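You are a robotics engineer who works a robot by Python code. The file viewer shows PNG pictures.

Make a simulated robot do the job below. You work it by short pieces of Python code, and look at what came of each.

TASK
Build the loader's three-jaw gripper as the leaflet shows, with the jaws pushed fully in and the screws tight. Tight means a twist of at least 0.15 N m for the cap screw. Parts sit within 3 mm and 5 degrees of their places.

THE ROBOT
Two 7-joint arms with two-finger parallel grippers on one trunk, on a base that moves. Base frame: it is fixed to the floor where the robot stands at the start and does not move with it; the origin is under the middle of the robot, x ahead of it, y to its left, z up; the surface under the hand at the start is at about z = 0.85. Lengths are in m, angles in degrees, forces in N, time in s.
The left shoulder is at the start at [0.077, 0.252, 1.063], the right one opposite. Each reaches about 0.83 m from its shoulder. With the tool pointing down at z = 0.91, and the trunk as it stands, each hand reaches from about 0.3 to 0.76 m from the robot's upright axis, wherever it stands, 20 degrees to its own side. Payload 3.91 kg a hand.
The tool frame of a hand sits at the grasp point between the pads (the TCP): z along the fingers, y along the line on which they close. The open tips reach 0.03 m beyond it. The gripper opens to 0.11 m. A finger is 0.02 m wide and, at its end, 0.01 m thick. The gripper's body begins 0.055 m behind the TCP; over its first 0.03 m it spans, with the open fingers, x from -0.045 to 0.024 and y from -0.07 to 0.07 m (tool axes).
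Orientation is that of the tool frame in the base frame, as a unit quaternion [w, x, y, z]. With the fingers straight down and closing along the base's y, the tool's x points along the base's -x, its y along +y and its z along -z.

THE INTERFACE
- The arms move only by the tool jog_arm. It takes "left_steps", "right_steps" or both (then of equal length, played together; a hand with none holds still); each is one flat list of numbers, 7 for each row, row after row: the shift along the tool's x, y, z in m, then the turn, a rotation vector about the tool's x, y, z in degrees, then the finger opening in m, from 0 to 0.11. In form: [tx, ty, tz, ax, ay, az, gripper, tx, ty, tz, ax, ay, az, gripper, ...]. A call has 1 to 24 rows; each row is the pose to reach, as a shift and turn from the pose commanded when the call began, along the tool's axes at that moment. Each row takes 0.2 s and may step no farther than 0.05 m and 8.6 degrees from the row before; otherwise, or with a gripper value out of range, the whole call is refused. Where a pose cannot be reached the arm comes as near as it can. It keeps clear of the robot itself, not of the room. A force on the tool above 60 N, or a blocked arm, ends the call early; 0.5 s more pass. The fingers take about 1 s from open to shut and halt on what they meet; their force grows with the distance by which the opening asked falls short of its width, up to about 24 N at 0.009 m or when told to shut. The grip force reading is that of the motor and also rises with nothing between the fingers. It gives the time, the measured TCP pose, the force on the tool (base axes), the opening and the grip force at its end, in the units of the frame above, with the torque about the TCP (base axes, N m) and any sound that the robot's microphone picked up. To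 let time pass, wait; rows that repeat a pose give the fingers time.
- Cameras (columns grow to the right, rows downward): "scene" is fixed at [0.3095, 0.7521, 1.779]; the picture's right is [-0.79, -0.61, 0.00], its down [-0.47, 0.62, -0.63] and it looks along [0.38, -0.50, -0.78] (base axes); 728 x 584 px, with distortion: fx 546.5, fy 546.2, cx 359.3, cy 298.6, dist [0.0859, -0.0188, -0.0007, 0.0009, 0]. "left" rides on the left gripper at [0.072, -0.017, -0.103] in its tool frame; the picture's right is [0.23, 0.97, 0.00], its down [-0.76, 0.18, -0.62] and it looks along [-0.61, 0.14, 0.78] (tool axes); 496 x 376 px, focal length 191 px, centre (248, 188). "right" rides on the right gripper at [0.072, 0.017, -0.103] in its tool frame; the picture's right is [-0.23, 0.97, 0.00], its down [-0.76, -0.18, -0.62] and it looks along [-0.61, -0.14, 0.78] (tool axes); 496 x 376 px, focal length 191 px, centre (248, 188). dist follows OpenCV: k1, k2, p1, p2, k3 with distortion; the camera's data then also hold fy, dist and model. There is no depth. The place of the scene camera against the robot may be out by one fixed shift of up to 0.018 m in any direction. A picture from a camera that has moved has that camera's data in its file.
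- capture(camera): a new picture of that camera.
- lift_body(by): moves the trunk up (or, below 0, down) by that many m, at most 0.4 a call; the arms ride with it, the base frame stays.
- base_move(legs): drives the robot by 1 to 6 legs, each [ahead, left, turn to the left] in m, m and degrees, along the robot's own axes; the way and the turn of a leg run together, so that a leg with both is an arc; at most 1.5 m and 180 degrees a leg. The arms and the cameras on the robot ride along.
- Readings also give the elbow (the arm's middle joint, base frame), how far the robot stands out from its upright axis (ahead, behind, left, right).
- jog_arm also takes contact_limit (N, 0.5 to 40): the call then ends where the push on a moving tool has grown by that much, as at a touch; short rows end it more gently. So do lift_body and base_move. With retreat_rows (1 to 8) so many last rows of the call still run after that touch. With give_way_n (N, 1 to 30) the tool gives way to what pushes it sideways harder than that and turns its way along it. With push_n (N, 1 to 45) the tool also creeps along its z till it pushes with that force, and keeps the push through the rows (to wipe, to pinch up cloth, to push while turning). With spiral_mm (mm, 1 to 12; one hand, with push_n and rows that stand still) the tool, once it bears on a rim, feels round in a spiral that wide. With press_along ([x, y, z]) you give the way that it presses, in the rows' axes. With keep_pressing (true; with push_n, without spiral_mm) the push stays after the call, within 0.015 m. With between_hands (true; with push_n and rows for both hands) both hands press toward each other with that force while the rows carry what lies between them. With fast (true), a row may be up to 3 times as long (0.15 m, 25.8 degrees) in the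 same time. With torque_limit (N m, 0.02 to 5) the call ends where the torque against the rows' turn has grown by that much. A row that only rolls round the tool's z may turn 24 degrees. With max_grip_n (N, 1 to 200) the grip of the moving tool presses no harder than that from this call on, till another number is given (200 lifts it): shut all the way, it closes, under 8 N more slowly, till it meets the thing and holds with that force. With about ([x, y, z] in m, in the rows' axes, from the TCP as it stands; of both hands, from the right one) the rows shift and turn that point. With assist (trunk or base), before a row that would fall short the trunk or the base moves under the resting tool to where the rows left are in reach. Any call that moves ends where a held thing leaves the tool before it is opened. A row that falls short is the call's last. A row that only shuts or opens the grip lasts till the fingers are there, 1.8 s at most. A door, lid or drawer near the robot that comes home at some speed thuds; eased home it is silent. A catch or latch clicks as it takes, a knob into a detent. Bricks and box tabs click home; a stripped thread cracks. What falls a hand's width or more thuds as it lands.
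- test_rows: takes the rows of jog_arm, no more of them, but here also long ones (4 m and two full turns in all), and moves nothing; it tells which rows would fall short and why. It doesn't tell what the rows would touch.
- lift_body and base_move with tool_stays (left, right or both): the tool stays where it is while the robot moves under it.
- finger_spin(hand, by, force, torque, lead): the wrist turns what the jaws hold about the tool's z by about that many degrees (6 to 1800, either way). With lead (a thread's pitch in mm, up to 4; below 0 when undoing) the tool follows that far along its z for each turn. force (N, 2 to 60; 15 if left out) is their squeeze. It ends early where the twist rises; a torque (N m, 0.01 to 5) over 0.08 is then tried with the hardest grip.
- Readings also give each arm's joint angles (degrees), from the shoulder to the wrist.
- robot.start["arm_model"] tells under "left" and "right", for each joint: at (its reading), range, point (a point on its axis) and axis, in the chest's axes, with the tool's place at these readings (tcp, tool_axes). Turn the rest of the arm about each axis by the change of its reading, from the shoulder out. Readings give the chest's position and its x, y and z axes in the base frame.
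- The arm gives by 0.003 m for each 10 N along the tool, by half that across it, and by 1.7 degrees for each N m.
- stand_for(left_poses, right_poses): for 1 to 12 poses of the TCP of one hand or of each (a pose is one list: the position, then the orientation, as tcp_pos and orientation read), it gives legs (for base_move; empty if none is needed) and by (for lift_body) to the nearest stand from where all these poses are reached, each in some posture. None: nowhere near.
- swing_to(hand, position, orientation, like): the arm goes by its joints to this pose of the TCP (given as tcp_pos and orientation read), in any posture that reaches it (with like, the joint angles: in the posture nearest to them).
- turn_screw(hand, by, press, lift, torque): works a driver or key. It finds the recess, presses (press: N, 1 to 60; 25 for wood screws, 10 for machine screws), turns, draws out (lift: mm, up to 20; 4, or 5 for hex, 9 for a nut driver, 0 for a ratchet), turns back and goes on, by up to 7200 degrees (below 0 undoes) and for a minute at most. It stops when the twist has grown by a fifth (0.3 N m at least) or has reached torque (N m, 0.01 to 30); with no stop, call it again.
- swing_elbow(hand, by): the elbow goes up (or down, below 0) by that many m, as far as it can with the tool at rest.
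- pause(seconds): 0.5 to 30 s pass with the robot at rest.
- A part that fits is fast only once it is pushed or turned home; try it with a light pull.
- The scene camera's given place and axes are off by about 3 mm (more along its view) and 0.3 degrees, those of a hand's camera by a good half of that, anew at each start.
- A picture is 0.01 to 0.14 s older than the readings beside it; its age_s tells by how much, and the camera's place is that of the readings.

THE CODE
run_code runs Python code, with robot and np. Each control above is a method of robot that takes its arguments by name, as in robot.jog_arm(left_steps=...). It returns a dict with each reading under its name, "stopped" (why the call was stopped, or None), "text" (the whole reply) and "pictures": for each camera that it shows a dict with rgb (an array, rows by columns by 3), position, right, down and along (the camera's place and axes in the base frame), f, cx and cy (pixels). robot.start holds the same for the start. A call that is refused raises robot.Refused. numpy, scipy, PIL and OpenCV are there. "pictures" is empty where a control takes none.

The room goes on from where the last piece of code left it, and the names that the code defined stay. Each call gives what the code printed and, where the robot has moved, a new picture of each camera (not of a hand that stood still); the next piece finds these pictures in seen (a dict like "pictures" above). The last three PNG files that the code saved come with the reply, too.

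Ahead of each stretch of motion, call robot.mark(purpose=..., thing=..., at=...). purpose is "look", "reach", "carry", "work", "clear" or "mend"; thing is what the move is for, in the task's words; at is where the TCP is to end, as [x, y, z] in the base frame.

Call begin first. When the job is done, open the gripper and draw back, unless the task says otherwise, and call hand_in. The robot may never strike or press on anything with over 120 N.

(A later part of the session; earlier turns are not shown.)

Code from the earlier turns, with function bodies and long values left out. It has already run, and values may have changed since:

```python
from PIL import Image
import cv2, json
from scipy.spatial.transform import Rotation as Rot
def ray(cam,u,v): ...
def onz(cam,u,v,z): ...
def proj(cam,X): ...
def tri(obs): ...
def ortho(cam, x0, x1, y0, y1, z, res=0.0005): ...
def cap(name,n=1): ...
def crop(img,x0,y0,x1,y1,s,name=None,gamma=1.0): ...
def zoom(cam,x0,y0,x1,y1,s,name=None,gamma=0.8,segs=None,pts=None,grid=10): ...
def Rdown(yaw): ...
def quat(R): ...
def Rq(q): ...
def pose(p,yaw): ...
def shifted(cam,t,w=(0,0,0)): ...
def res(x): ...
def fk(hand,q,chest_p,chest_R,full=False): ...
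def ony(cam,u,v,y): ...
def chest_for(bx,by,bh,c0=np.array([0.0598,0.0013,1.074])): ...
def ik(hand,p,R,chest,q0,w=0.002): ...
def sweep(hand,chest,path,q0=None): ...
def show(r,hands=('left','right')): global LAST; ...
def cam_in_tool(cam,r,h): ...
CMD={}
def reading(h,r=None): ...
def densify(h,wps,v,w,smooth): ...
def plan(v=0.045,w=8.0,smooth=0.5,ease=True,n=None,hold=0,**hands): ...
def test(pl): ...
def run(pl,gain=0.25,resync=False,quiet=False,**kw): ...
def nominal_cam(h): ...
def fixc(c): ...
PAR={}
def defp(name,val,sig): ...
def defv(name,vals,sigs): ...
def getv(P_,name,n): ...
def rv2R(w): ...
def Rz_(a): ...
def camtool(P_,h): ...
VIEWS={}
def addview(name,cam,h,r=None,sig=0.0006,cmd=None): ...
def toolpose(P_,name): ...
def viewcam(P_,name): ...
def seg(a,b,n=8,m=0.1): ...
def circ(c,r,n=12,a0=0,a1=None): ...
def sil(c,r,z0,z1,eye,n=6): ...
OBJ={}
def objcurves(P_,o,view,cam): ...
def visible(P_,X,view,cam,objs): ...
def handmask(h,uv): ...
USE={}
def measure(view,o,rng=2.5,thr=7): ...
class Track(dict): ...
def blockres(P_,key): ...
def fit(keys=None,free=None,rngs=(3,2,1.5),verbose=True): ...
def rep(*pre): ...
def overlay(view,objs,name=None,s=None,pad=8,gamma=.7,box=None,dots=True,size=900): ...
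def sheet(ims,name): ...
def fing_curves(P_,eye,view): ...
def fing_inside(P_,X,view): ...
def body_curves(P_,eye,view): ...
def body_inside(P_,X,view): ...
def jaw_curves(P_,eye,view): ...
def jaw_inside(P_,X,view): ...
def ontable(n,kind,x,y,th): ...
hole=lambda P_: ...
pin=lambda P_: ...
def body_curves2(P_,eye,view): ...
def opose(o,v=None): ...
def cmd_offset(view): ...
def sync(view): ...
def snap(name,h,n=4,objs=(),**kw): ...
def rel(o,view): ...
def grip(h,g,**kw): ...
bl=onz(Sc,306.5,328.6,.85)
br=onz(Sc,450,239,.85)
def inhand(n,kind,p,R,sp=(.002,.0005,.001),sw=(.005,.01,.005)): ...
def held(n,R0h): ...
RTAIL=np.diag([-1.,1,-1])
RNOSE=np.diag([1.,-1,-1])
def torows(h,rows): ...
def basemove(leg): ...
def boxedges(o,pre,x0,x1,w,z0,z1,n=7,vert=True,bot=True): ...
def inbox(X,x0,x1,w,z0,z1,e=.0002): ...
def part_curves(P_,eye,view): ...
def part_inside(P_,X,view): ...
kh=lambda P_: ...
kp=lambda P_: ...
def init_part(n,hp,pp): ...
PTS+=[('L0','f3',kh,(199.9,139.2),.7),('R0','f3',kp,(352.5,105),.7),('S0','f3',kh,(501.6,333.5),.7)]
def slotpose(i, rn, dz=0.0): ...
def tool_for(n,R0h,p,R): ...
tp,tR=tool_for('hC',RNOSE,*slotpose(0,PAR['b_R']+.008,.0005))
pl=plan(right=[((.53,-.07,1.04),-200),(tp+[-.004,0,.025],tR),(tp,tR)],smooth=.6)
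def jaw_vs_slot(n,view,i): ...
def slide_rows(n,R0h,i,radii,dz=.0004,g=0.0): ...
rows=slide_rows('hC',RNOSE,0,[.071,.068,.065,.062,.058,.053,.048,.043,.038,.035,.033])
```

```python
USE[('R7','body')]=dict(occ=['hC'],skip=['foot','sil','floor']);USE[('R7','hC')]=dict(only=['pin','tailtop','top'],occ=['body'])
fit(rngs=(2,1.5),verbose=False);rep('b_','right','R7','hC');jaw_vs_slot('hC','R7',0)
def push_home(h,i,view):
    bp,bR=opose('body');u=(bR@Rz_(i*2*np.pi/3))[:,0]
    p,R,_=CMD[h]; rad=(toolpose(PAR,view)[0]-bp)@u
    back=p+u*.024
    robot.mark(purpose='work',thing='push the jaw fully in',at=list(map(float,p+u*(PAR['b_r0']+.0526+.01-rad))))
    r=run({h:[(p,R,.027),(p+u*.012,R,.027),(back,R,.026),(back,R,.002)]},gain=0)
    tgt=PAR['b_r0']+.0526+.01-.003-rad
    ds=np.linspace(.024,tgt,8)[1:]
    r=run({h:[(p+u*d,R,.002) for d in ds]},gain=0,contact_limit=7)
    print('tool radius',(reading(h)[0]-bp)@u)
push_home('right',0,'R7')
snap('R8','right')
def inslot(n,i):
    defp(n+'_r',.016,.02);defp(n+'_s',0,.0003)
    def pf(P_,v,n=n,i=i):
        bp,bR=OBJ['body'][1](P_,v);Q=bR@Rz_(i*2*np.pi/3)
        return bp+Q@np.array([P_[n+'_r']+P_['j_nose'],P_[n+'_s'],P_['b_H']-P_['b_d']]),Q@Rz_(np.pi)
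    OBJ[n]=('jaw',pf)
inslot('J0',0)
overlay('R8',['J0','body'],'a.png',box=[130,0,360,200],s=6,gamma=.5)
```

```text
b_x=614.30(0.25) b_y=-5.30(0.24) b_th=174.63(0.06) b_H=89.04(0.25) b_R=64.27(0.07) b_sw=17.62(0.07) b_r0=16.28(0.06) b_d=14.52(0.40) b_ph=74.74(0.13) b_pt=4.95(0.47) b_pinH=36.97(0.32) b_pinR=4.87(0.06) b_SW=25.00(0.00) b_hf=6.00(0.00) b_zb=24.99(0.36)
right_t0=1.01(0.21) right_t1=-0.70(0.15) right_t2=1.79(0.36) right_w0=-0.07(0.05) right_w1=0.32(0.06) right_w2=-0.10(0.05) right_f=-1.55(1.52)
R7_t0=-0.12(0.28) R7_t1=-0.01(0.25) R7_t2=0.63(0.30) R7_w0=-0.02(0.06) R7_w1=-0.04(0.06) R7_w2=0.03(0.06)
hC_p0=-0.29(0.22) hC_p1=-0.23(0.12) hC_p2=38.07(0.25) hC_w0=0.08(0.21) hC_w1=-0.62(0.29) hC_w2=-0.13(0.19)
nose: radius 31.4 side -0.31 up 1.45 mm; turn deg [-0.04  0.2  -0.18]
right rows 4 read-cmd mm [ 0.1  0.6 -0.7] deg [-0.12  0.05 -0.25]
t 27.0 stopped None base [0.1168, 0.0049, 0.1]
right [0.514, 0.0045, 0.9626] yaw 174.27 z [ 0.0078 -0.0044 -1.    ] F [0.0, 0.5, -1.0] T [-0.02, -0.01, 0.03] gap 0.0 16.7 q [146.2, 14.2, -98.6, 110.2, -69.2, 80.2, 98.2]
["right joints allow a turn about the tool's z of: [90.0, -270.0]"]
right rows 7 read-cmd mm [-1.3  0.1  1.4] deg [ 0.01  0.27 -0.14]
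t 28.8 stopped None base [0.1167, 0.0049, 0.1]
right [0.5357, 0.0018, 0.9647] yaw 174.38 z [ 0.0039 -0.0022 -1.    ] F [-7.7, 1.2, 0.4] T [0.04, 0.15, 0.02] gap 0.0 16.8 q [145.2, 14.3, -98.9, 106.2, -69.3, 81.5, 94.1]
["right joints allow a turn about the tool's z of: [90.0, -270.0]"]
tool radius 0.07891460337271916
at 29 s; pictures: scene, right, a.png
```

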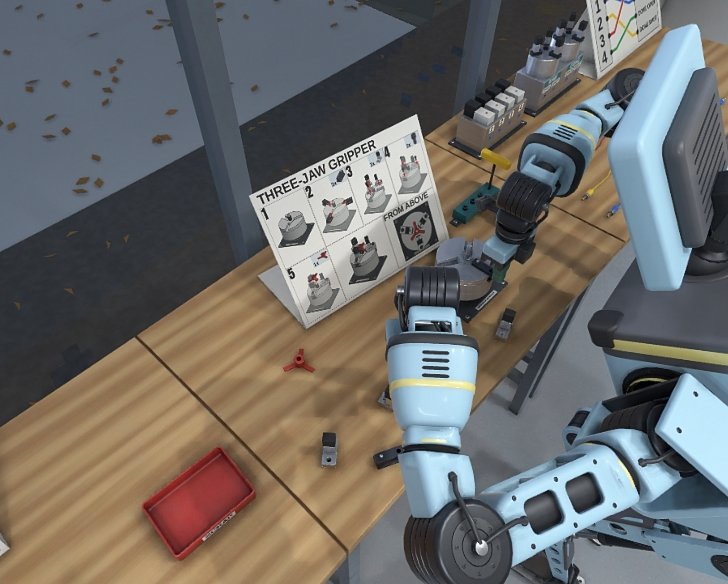

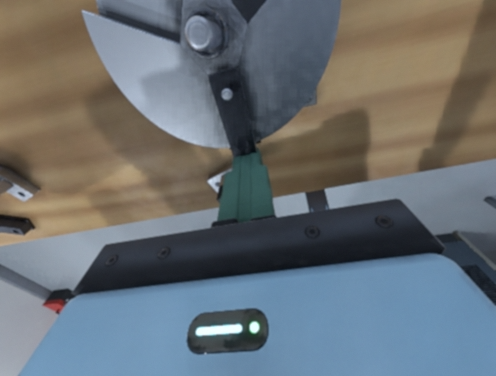

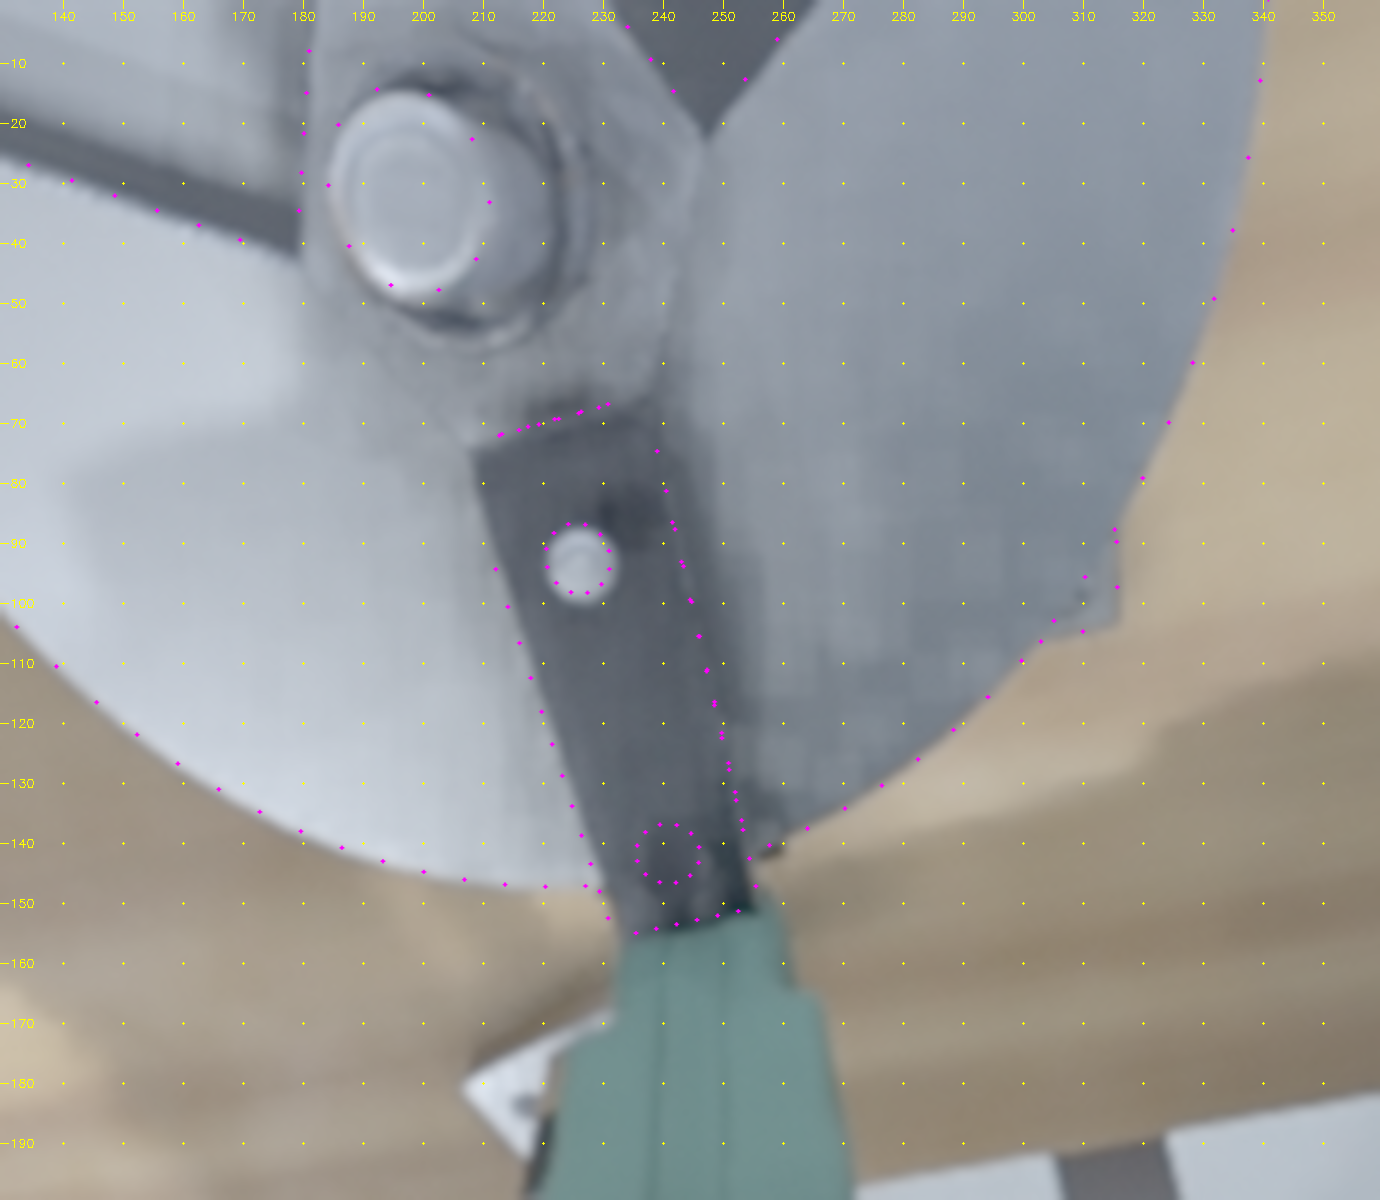

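```python
USE[('R8','body')]=dict(occ=['J0'],skip=['foot','sil','floor','slot0','end0']);USE[('R8','J0')]=dict(only=['pin','tailtop','top'],occ=['body'])
fit(rngs=(2,1.5),verbose=False);rep('b_','J0','hA')
tp,tR=tool_for('hA',RTAIL,*slotpose(2,PAR['b_R']+.008,.0008));print(tp)
bp,bR=opose('body');u0=bR[:,0];u2=(bR@Rz_(4*np.pi/3))[:,0]
p0=CMD['right'][0]
pl=plan(right=[(p0+u0*.02+[0,0,.005],None,.002),(p0+u0*.035+[0,-.03,.06],-178,.02),((.46,-.25,1.04),-130,.045)],left=[((.66,.16,1.03),-112),(tp+u2*.004+[0,0,.025],tR),(tp,tR)],smooth=.6)
test(pl)
robot.mark(purpose='carry',thing='jaw to the far-left slot',at=list(map(float,tp)))
r=run(pl)
snap('L8','left')
overlay('L8',['hA','body'],'a.png',box=[110,70,400,240],s=5)
```

```text
b_x=614.24(0.23) b_y=-5.30(0.22) b_th=174.64(0.06) b_H=89.03(0.24) b_R=64.27(0.07) b_sw=17.62(0.06) b_r0=16.25(0.05) b_d=14.45(0.35) b_ph=74.76(0.12) b_pt=4.97(0.47) b_pinH=37.09(0.30) b_pinR=4.83(0.05) b_SW=25.00(0.00) b_hf=6.00(0.00) b_zb=24.96(0.36)
J0_r=16.39(0.16) J0_s=0.25(0.11)
hA_p0=1.89(0.25) hA_p1=-0.07(0.17) hA_p2=37.42(0.27) hA_w0=-0.06(0.28) hA_w1=-0.43(0.33) hA_w2=0.12(0.23)
[0.6802 0.0874 0.9629]
every row is in reach
right rows 12 read-cmd mm [-1.8  0.1  0.3] deg [-0.01 -0.26 -0.1 ]
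left rows 12 read-cmd mm [-0.5 -0.  -2. ] deg [-0.02 -0.    0.01]
t 31.7 stopped None base [0.1169, 0.0049, 0.1]
right [0.4582, -0.2499, 1.0403] yaw -130.10 z [ 0.0045 -0.0001 -1.    ] F [-0.2, -0.5, -0.1] T [0.03, 0.0, 0.01] gap 0.0449 0.0 q [147.8, 62.2, -82.5, 133.0, -60.2, 103.0, 25.4]
left [0.6797, 0.0874, 0.9609] yaw -125.23 z [ 0.0035  0.0063 -1.    ] F [-0.6, 0.1, -0.4] T [0.04, -0.03, 0.06] gap 0.0169 24.0 q [131.2, 20.5, -88.4, 82.5, 97.5, -96.0, -62.8]
["left joints allow a turn about the tool's z of: [110.0, -240.0]", "right joints allow a turn about the tool's z of: [150.0, -200.0]"]
at 32 s; pictures: scene, right, left, a.png
```

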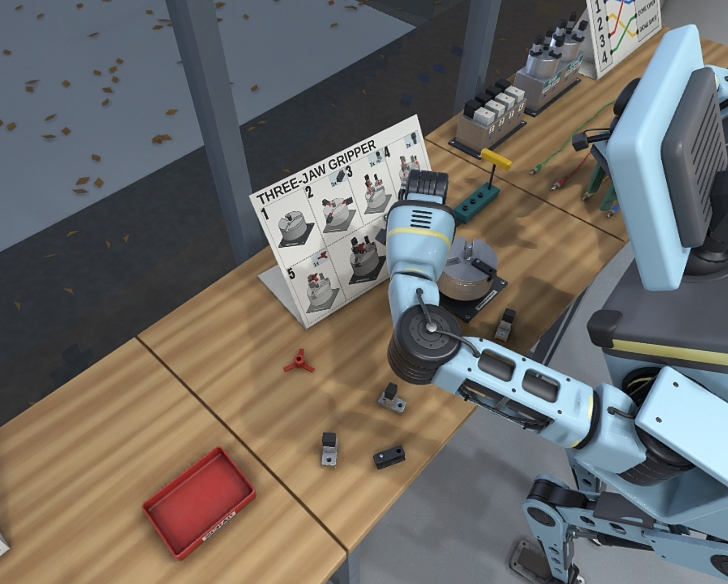

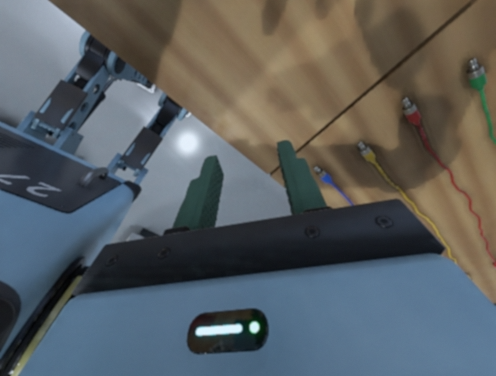

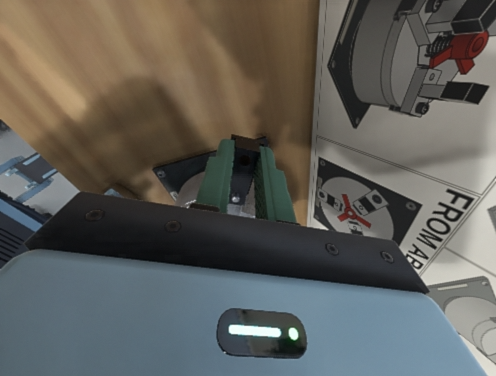

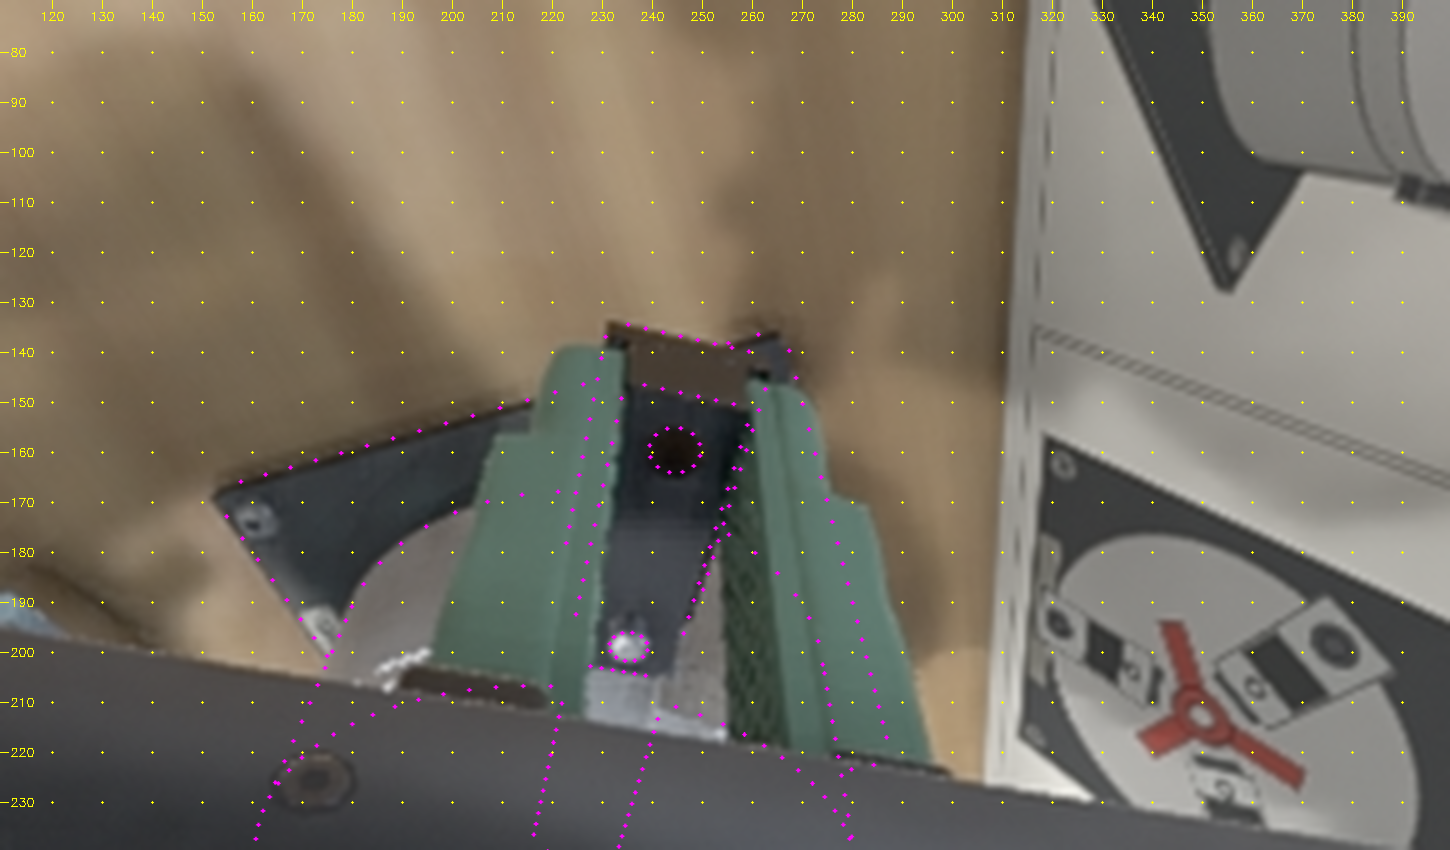

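```python
green=lambda V:(lambda uv: np.array([not ((lambda w:((w[...,1]>w[...,0]*1.12)&(w[...,1]>w[...,2]*1.02)).any())(V['rgbf'][max(0,int(v)-2):int(v)+4,max(0,int(u)-2):int(u)+4])) if (0<u<495 and 0<v<375) else False for u,v in uv]))
USE[('L8','body')]=dict(occ=['hA'],skip=['pin','sil','slot','floor','end'],mask=green(VIEWS['L8']));USE[('L8','hA')]=dict(skip=['fl','top-1'])
fit(rngs=(2,1.5),verbose=False);rep('L8','hA','left');jaw_vs_slot('hA','L8',2)
sheet([overlay('L8',['hA','body'],box=[205,180,275,230],s=12,dots=False),overlay('L8',['hA','body'],box=[205,180,275,230],s=12)],'a.png')
Sc=viewcam(PAR,'S0');e=(bl-br)/np.linalg.norm(bl-br)
o,d=ray(Sc,249.4,195.8);tl=o+d*((bl-o)@e)/(d@e)
def leafview(cam,u0,u1,v0,v1,res=.00025):
    up=tl-bl;U,V_=np.meshgrid(np.arange(u0,u1,res/.42),np.arange(v1,v0,-res/.3))
    X=bl+U[...,None]*(br-bl)+V_[...,None]*up
    uv=proj(cam,X.reshape(-1,3)).reshape(U.shape+(2,)).astype(np.float32)
    return np.clip(cv2.remap(cam['rgbf'],uv[...,0],uv[...,1],cv2.INTER_CUBIC)*1.3,0,255).astype(np.uint8)
Image.fromarray(leafview(viewcam(PAR,'L8'),.25,1,0,.6,.00022)).save('b.png')
```

```text
L8_t0=0.60(0.42) L8_t1=-0.17(0.35) L8_t2=-0.38(0.49) L8_w0=-0.01(0.07) L8_w1=0.00(0.06) L8_w2=0.02(0.07)
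hA_p0=1.88(0.24) hA_p1=0.15(0.16) hA_p2=37.37(0.26) hA_w0=-0.05(0.27) hA_w1=-0.38(0.29) hA_w2=0.08(0.22)
left_t0=-2.28(0.22) left_t1=3.00(0.15) left_t2=3.12(0.35) left_w0=-0.17(0.05) left_w1=0.09(0.07) left_w2=0.01(0.05) left_f=-0.36(1.37)
nose: radius 73.2 side 0.13 up -1.15 mm; turn deg [0.05 0.03 0.04]
at 32 s; pictures: a.png, b.png
```

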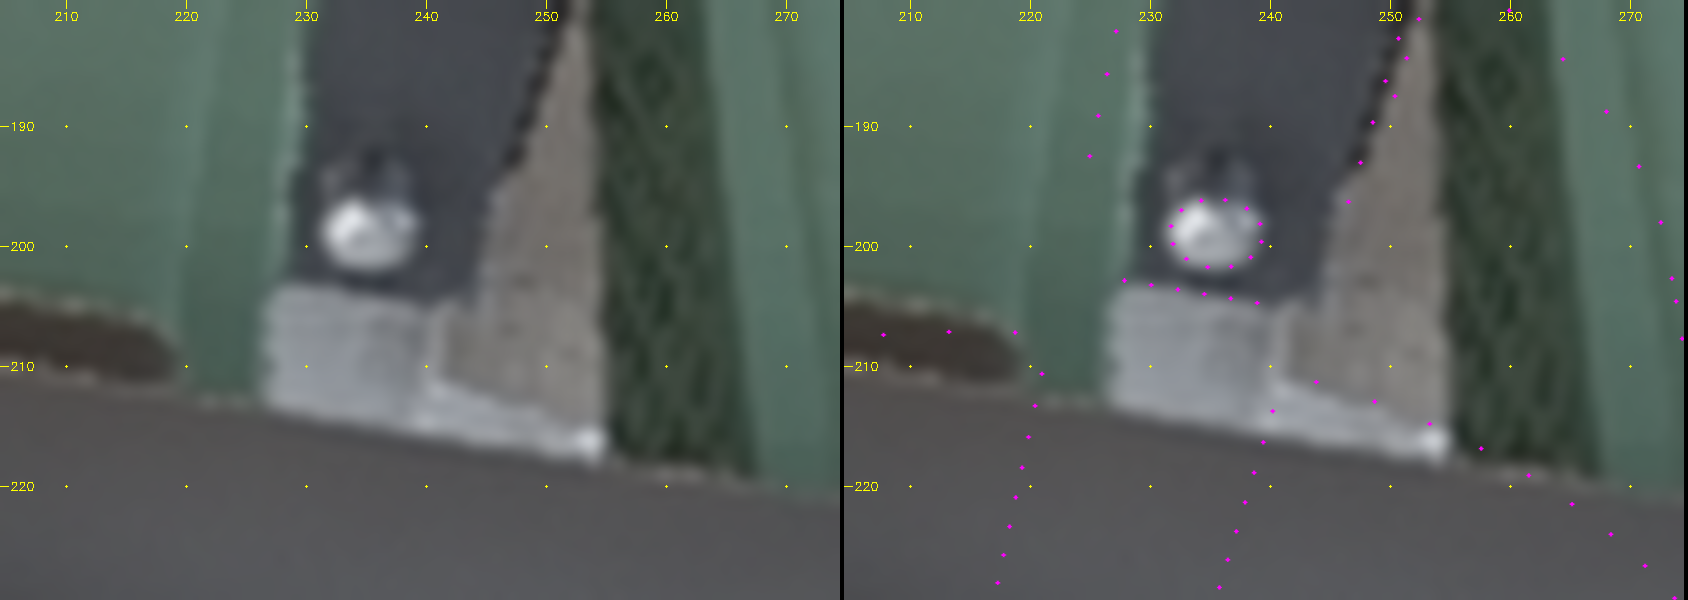

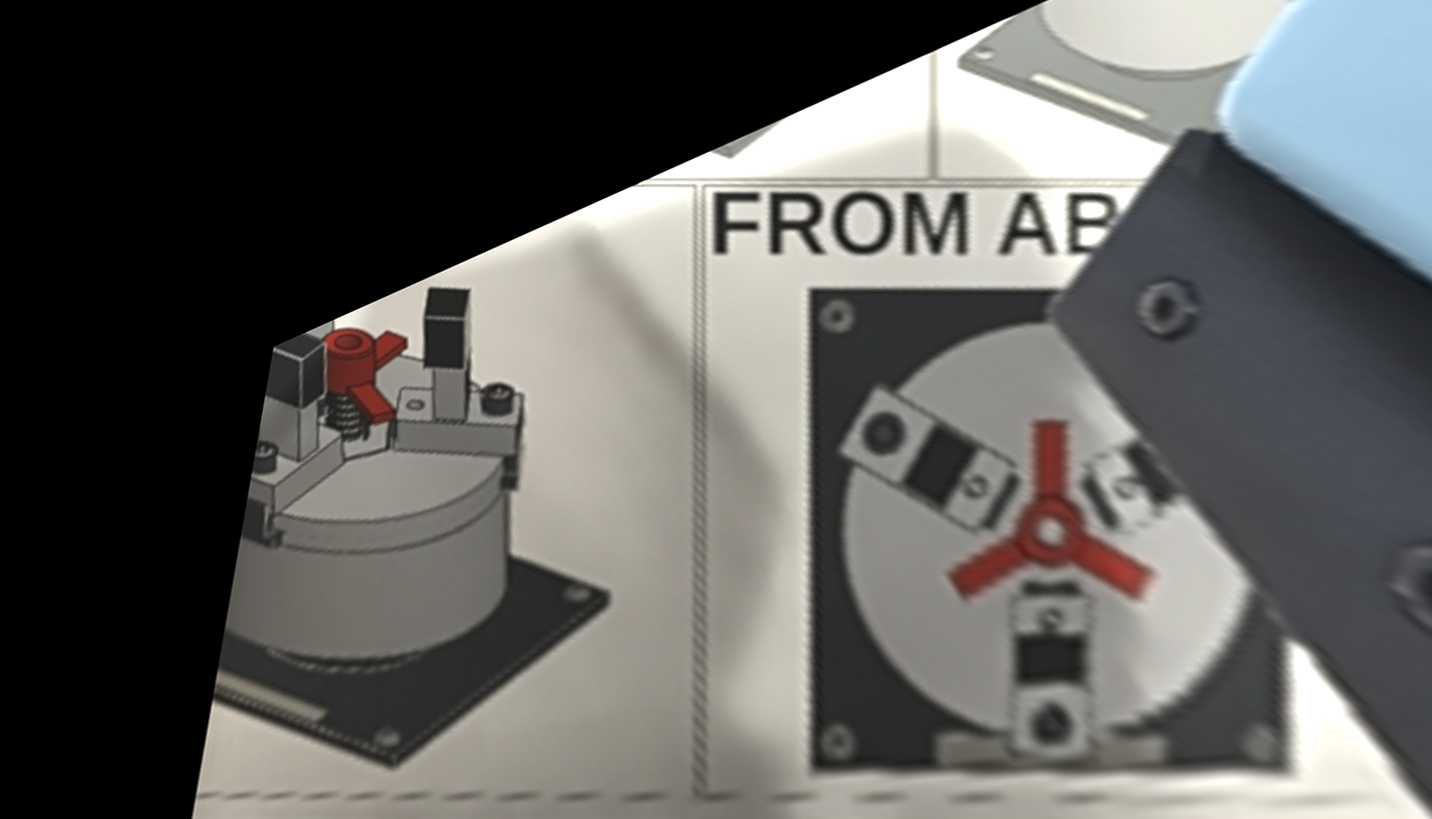

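```python
sync('L8')
rows=slide_rows('hA',RTAIL,2,[.071,.068,.065,.062,.058,.053,.048,.043,.039,.036],dz=.0007)
robot.mark(purpose='carry',thing='jaw into the far-left slot',at=list(map(float,rows[-1][0])))
r=run({'left':rows},contact_limit=8,gain=0)
snap('L9','left')
overlay('L9',['hA','body'],'a.png',box=[110,70,400,240],s=5)
```

```text
sync mm [ 0.41  0.85 -1.43] deg [-0.04 -0.04 -0.  ]
left rows 10 read-cmd mm [-1.3 -1.7  0.5] deg [0.12 0.03 0.06]
t 34.1 stopped None base [0.1168, 0.0049, 0.1]
left [0.6576, 0.0563, 0.9633] yaw -125.23 z [ 0.0026  0.0081 -1.    ] F [-0.4, 1.1, -2.2] T [0.05, -0.02, -0.03] gap 0.0169 23.7 q [131.3, 17.5, -87.5, 84.9, 98.0, -96.3, -57.3]
["left joints allow a turn about the tool's z of: [110.0, -230.0]"]
at 34 s; pictures: scene, left, a.png
```

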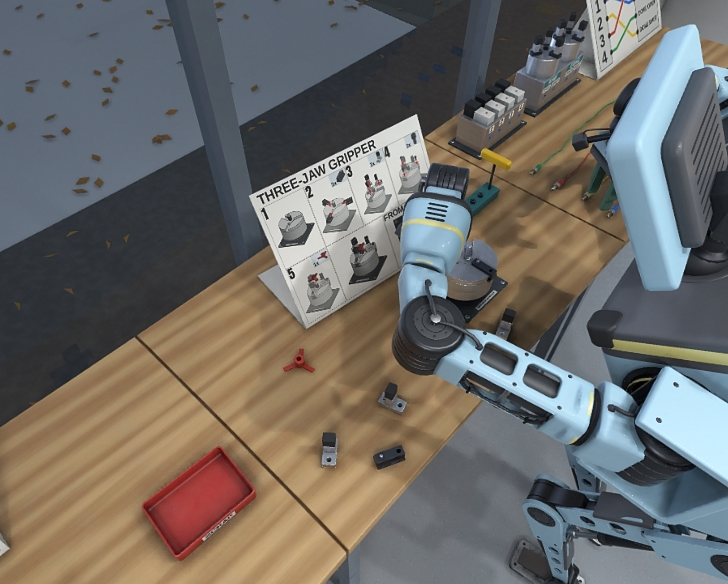

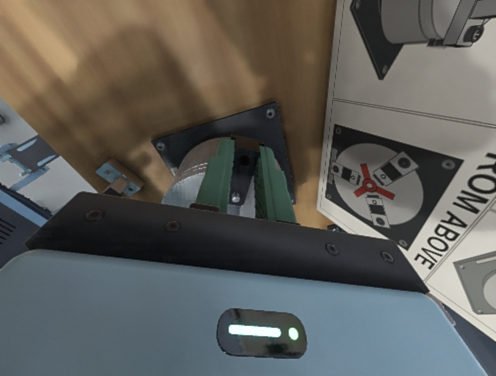

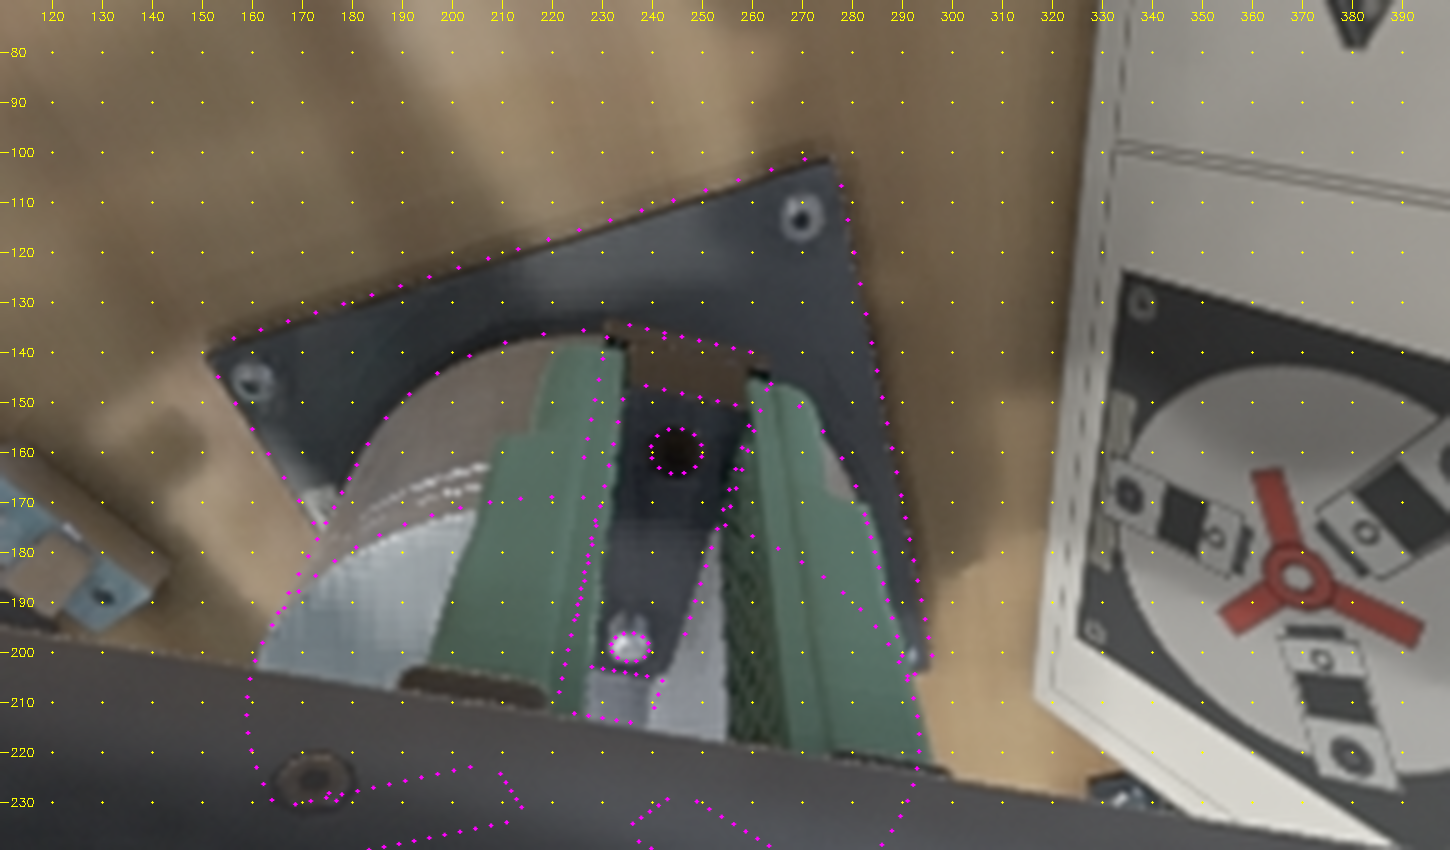

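```python
USE[('L9','body')]=dict(occ=['hA'],skip=['pin','sil','slot','floor','end'],mask=green(VIEWS['L9']));USE[('L9','hA')]=dict(skip=['fl','top-1'])
fit(rngs=(2,1.5),verbose=False);jaw_vs_slot('hA','L9',2);sync('L9')
push_home('left',2,'L9')
snap('L10','left');inslot('J2',2)
overlay('L10',['J2','body'],'a.png',box=[110,70,400,240],s=5)
```

```text
nose: radius 34.8 side 0.13 up 1.50 mm; turn deg [-0.11 -0.    0.09]
sync mm [-0.55 -1.16  0.86] deg [ 0.09 -0.02  0.05]
left rows 4 read-cmd mm [ 0.   0.5 -1.3] deg [-0.13  0.1   0.  ]
t 35.8 stopped None base [0.1168, 0.0049, 0.1]
left [0.6723, 0.077, 0.9623] yaw -125.23 z [ 0.0017  0.0054 -1.    ] F [1.2, 0.5, 0.6] T [-0.02, 0.0, -0.02] gap 0.0 16.8 q [131.1, 19.5, -88.3, 83.5, 97.8, -95.9, -60.8]
["left joints allow a turn about the tool's z of: [110.0, -250.0]"]
left rows 7 read-cmd mm [1.8 1.9 0.3] deg [ 0.08 -0.05  0.  ]
t 37.6 stopped None base [0.1169, 0.005, 0.1]
left [0.6599, 0.0584, 0.9639] yaw -125.23 z [ 0.0043  0.009  -1.    ] F [3.3, 4.8, 0.8] T [0.1, -0.06, -0.03] gap 0.0 16.9 q [131.1, 17.7, -87.9, 84.9, 97.9, -96.0, -57.5]
["left joints allow a turn about the tool's z of: [110.0, -230.0]"]
tool radius 0.0784609871788552
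at 38 s; pictures: scene, left, a.png
```

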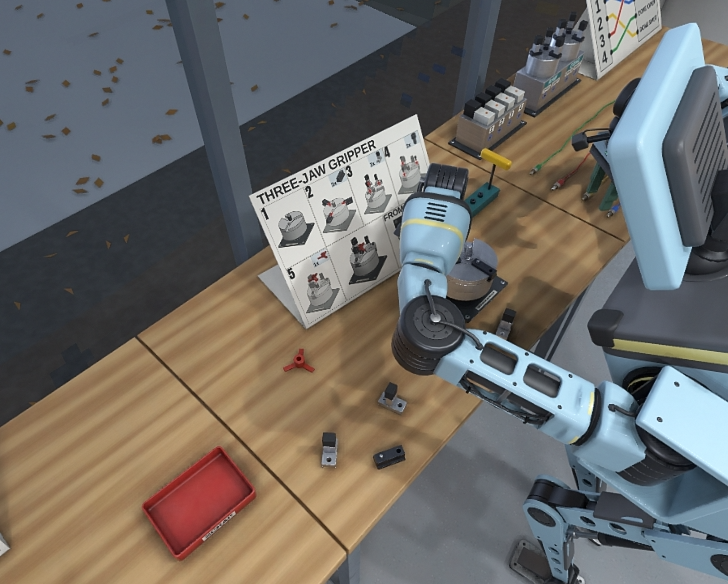

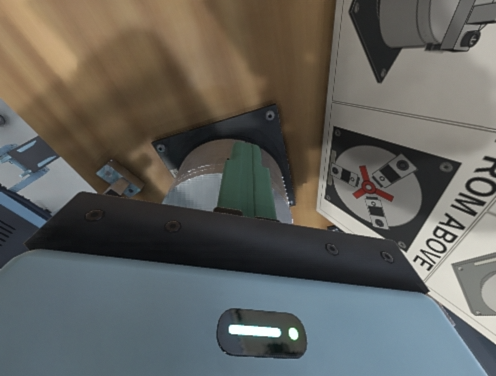

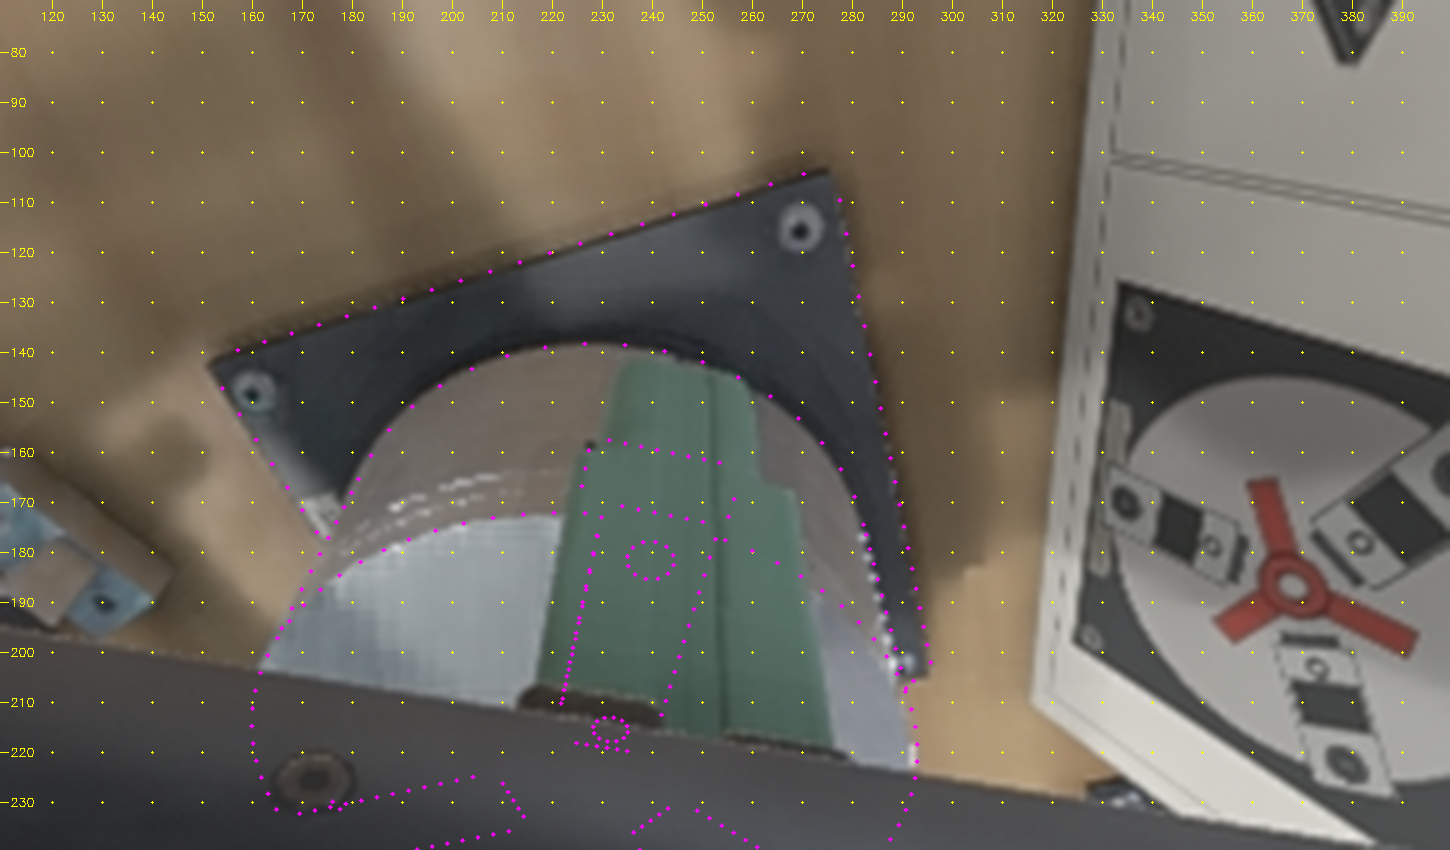

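```python
p0=CMD['left'][0];p,R=opose('jB');yawB=np.degrees(PAR['jB_th'])-180
g=p+[0,0,.0392]
pl=plan(left=[(p0+u2*.022+[0,0,.004],None,.002),((.65,.16,1.0),None,.02),(g+[.015,-.02,.085],yawB,.04),(g+[0,0,.05],yawB,.038)],smooth=.6)
test(pl)
robot.mark(purpose='reach',thing='third jaw',at=list(map(float,g)))
r=run(pl)
snap('L11','left')
overlay('L11',['jB'],'a.png',pad=30)
```

```text
every row is in reach
left rows 11 read-cmd mm [ 1.6  1.8 -1.1] deg [-0.2  -0.11 -0.1 ]
t 40.4 stopped None base [0.1169, 0.0049, 0.1]
left [0.4978, 0.4075, 0.9382] yaw -122.26 z [ 0.0019 -0.0035 -1.    ] F [0.4, -0.1, 0.1] T [0.01, -0.02, 0.0] gap 0.0385 0.0 q [125.9, 85.5, -83.2, 125.9, 96.8, -98.5, -81.4]
["left joints allow a turn about the tool's z of: [90.0, -250.0]"]
at 40 s; pictures: scene, left, a.png
```

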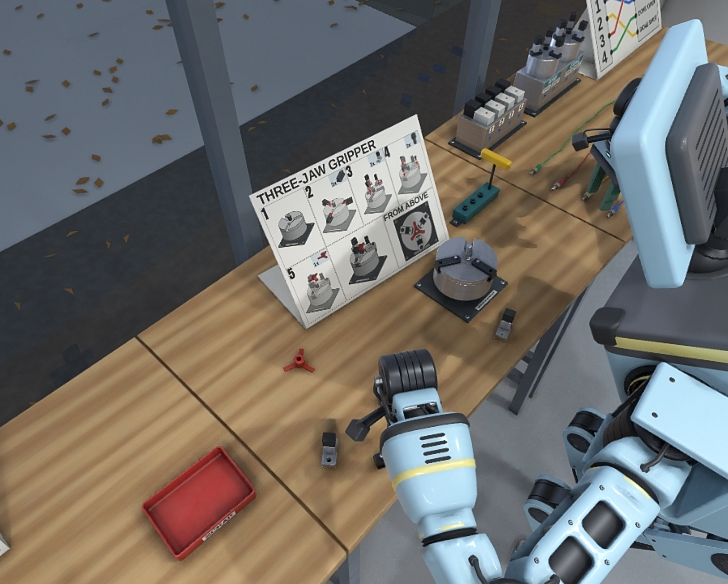

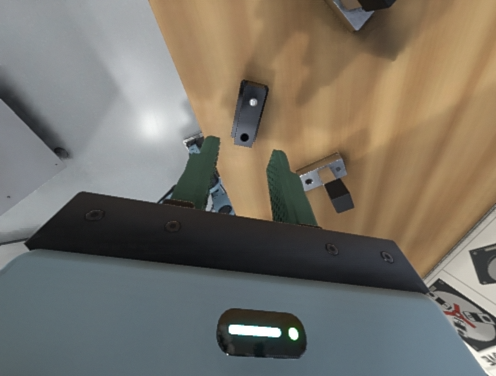

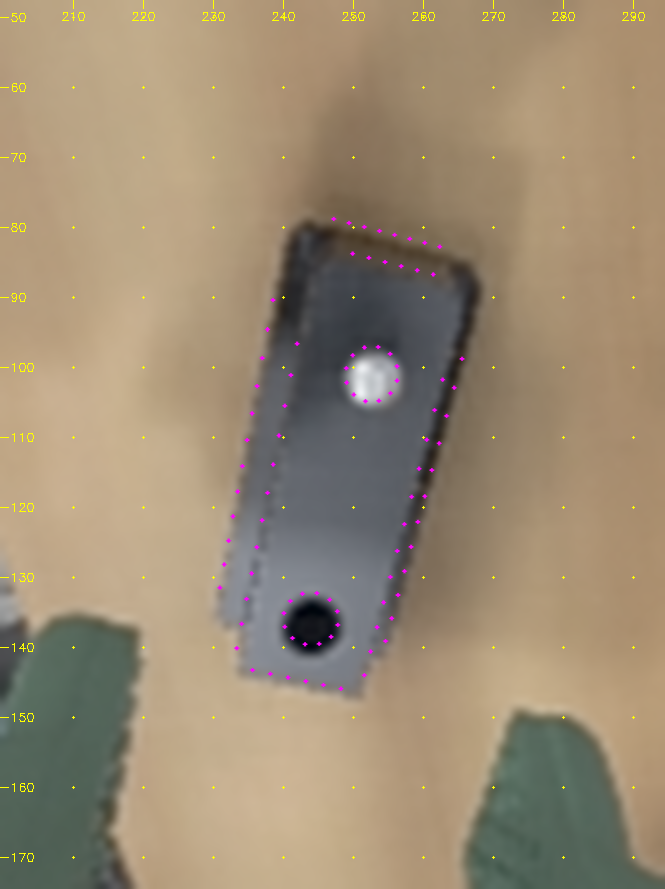

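```python
USE[('L11','jB')]=dict();USE[('L11','fing')]=dict();USE[('L11','f1')]=dict(mask=green(VIEWS['L11']))
fit(rngs=(2.5,1.5),verbose=False);rep('jB','f1','L11');sync('L11')
p,R=opose('jB');yawB=np.degrees(PAR['jB_th'])-180;g=p+[0,0,.0395]
r=run(plan(left=[(g+[0,0,.02],yawB,.036),(g,yawB,.036)],v=.025,smooth=.3))
snap('L12','left');USE[('L12','jB')]=dict()
fit([('L12','jB')],free=['L12'],rngs=(3,2,1.5));rep('L12')
pr_,Rr_=rel('jB','L12');print(pr_,Rr_)
overlay('L12',['jB'],'a.png',pad=30)
ok=len(blockres(PAR,('L12','jB')))>50 and np.median(np.abs(blockres(PAR,('L12','jB'))))<.8 and pr_[2]>.0368
if ok:
    sync('L12');r=grip('left',0.0);snap('L13','left')
    inhand('hB','jaw',[pr_[0],0,pr_[2]],RNOSE,sp=(.002,.0005,.0003));USE[('L13','hB')]=dict(mask=green(VIEWS['L13']))
    fit(rngs=(2.5,1.5),verbose=False);rep('hB','left')
    overlay('L13',['hB'],'b.png',pad=30)
```

```text
jB_x=496.17(0.30) jB_y=405.44(0.31) jB_th=57.82(0.16)
f1_x=546.22(0.29) f1_y=328.62(0.28) f1_th=11.01(0.22)
L11_t0=0.08(0.30) L11_t1=0.23(0.34) L11_t2=-1.00(0.28) L11_w0=0.01(0.06) L11_w1=0.01(0.06) L11_w2=-0.02(0.05)
sync mm [ 1.01  2.24 -0.82] deg [-0.12 -0.17 -0.12]
left rows 4 read-cmd mm [-0.6 -2.5 -0.3] deg [ 0.2   0.11 -0.17]
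t 41.6 stopped None base [0.1169, 0.0049, 0.1]
left [0.4956, 0.4029, 0.8895] yaw -122.36 z [-0.0019  0.0035 -1.    ] F [-0.4, 0.0, -0.7] T [-0.04, -0.01, 0.01] gap 0.0361 0.0 q [120.0, 85.8, -86.3, 127.6, 91.1, -92.0, -80.5]
["left joints allow a turn about the tool's z of: [90.0, -250.0]"]
{'L12/jB': (91, 0.18)}
L12_t0=0.08(0.07) L12_t1=0.05(0.11) L12_t2=0.24(0.26) L12_w0=0.00(0.07) L12_w1=-0.00(0.07) L12_w2=0.00(0.06)
[ 0.0016 -0.0004  0.0402] [[ 1.     -0.003   0.0024]
 [-0.003  -1.     -0.0043]
 [ 0.0025  0.0043 -1.    ]]
sync mm [-0.28 -1.06  0.72] deg [ 0.2   0.11 -0.13]
left rows 1 read-cmd mm [-0.1 -0.9 -1. ] deg [ 0.01 -0.12 -0.  ]
t 42.4 stopped None base [0.1169, 0.0049, 0.1]
left [0.4956, 0.4028, 0.8894] yaw -122.36 z [-0.0002  0.0045 -1.    ] F [-0.3, 0.3, -0.2] T [0.04, -0.04, 0.01] gap 0.0173 23.8 q [120.0, 85.8, -86.3, 127.6, 91.0, -91.9, -80.5]
["left joints allow a turn about the tool's z of: [90.0, -250.0]"]
hB_p0=1.62(0.19) hB_p1=-0.26(0.12) hB_p2=40.13(0.24) hB_w0=0.08(0.22) hB_w1=-0.17(0.29) hB_w2=-0.08(0.20)
left_t0=-2.24(0.19) left_t1=2.98(0.14) left_t2=3.18(0.33) left_w0=-0.16(0.05) left_w1=0.07(0.06) left_w2=0.00(0.04) left_f=-0.10(1.31)
at 42 s; pictures: scene, left, a.png, b.png
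```

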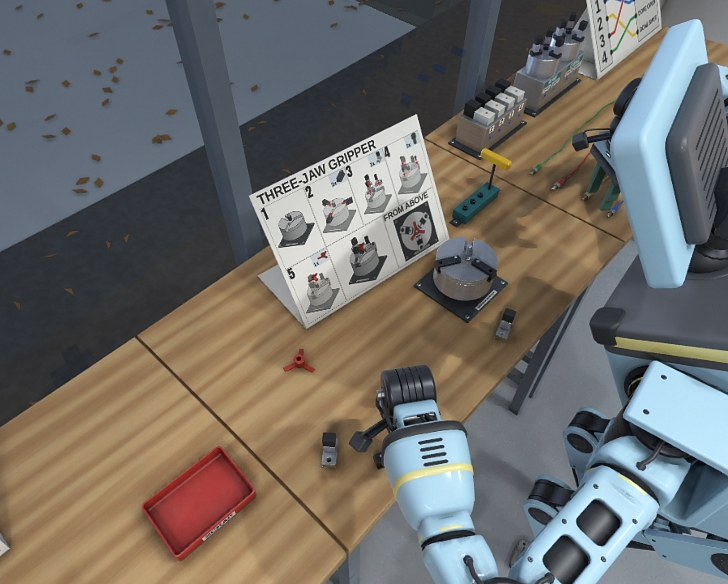

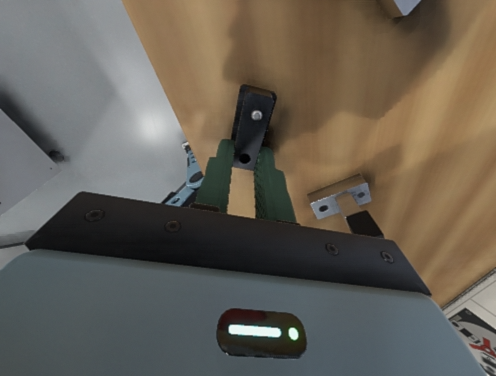

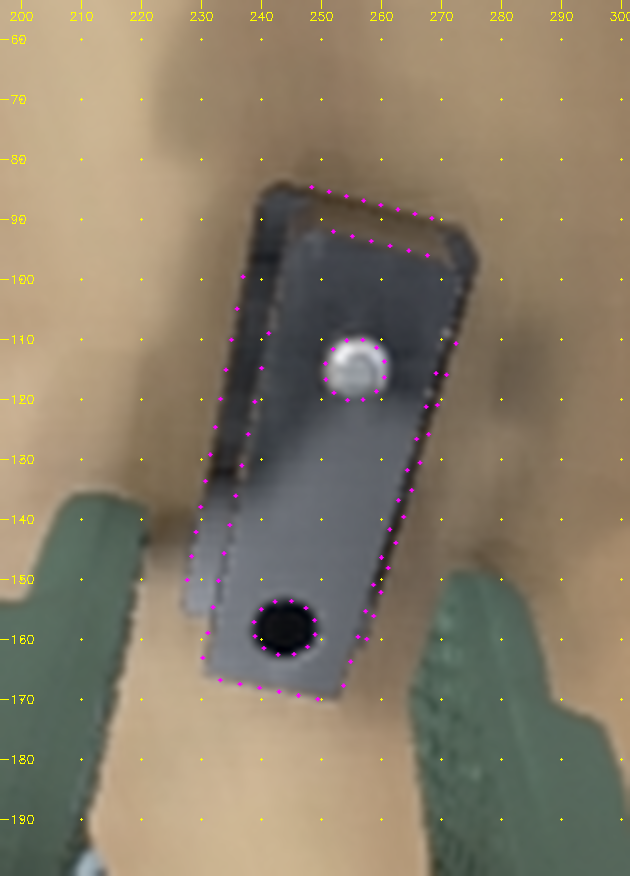

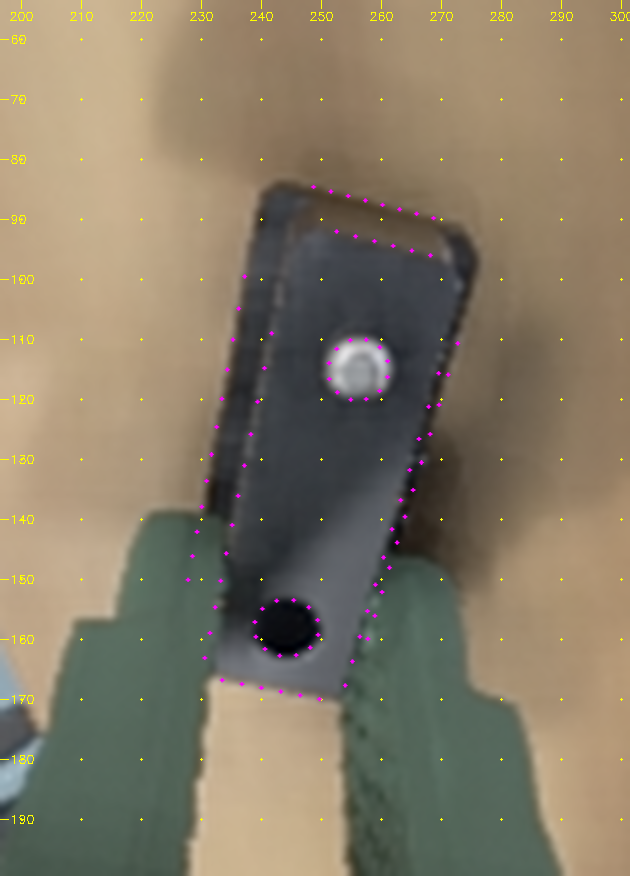

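```python
bp,bR=opose('body');u1=(bR@Rz_(2*np.pi/3))[:,0]
tp,tR=tool_for('hB',RNOSE,*slotpose(1,PAR['b_R']+.008,.001));print(tp)
p0=CMD['left'][0]
pl=plan(left=[(p0+[0,0,.07],None),((.54,.25,1.04),-108),((.63,-.02,1.045),-75),(tp+u1*.012+[0,0,.07],tR),(tp+u1*.006+[0,0,.02],tR),(tp,tR)],smooth=.55)
test(pl)
robot.mark(purpose='carry',thing='jaw to the far-right slot',at=list(map(float,tp)))
r=run(pl)
snap('L14','left')
USE[('L14','body')]=dict(occ=['hB'],skip=['pin','foot','sil'],mask=green(VIEWS['L14']));USE[('L14','hB')]=dict(mask=green(VIEWS['L14']))
fit(rngs=(2.5,1.5),verbose=False);rep('L14','hB','b_');jaw_vs_slot('hB','L14',1)
overlay('L14',['hB','body'],'a.png',box=[130,0,360,200],s=6)
```

```text
[ 0.6633 -0.1122  0.966 ]
left hand would fall short: row 15, 16, 17, 18 (row 15: the arm would meet the robot's body; short by 0.016 m and 1.0 degrees; the last pose is in reach with the trunk moved by 0.05 m; with assist the robot looks for a place from which the rows are in reach)
left rows 18 read-cmd mm [-5.7 23.8 73.2] deg [-0.29  0.07 -2.96]
t 45.9 stopped None base [0.1168, 0.005, 0.1]
left [0.6576, -0.0884, 1.0392] yaw -68.40 z [-0.0011 -0.0017 -1.    ] F [0.5, -0.8, -1.6] T [-0.03, -0.03, 0.06] gap 0.0173 23.5 q [140.0, -9.8, -87.2, 52.7, 104.5, -100.3, -4.2]
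["left hand out of reach, approached as far as the arm can: row 15 (row 15: the arm would meet the robot's body; short by 0.017 m and 1.0 degrees)", "left joints allow a turn about the tool's z of: [160.0, -40.0]"]
L14_t0=-0.01(0.25) L14_t1=-0.76(0.25) L14_t2=0.05(0.35) L14_w0=0.02(0.06) L14_w1=-0.03(0.06) L14_w2=-0.01(0.06)
hB_p0=1.63(0.17) hB_p1=-0.27(0.10) hB_p2=40.19(0.23) hB_w0=0.18(0.19) hB_w1=-0.02(0.22) hB_w2=-0.05(0.18)
b_x=614.13(0.19) b_y=-5.23(0.19) b_th=174.65(0.05) b_H=89.03(0.22) b_R=64.20(0.06) b_sw=17.66(0.06) b_r0=16.22(0.05) b_d=14.41(0.34) b_ph=74.73(0.11) b_pt=4.87(0.42) b_pinH=36.99(0.30) b_pinR=4.85(0.05) b_SW=25.00(0.00) b_hf=6.00(0.00) b_zb=24.98(0.32)
nose: radius 48.7 side -7.38 up 74.46 mm; turn deg [ 0.17  0.03 -3.04]
at 46 s; pictures: scene, left, a.png
```

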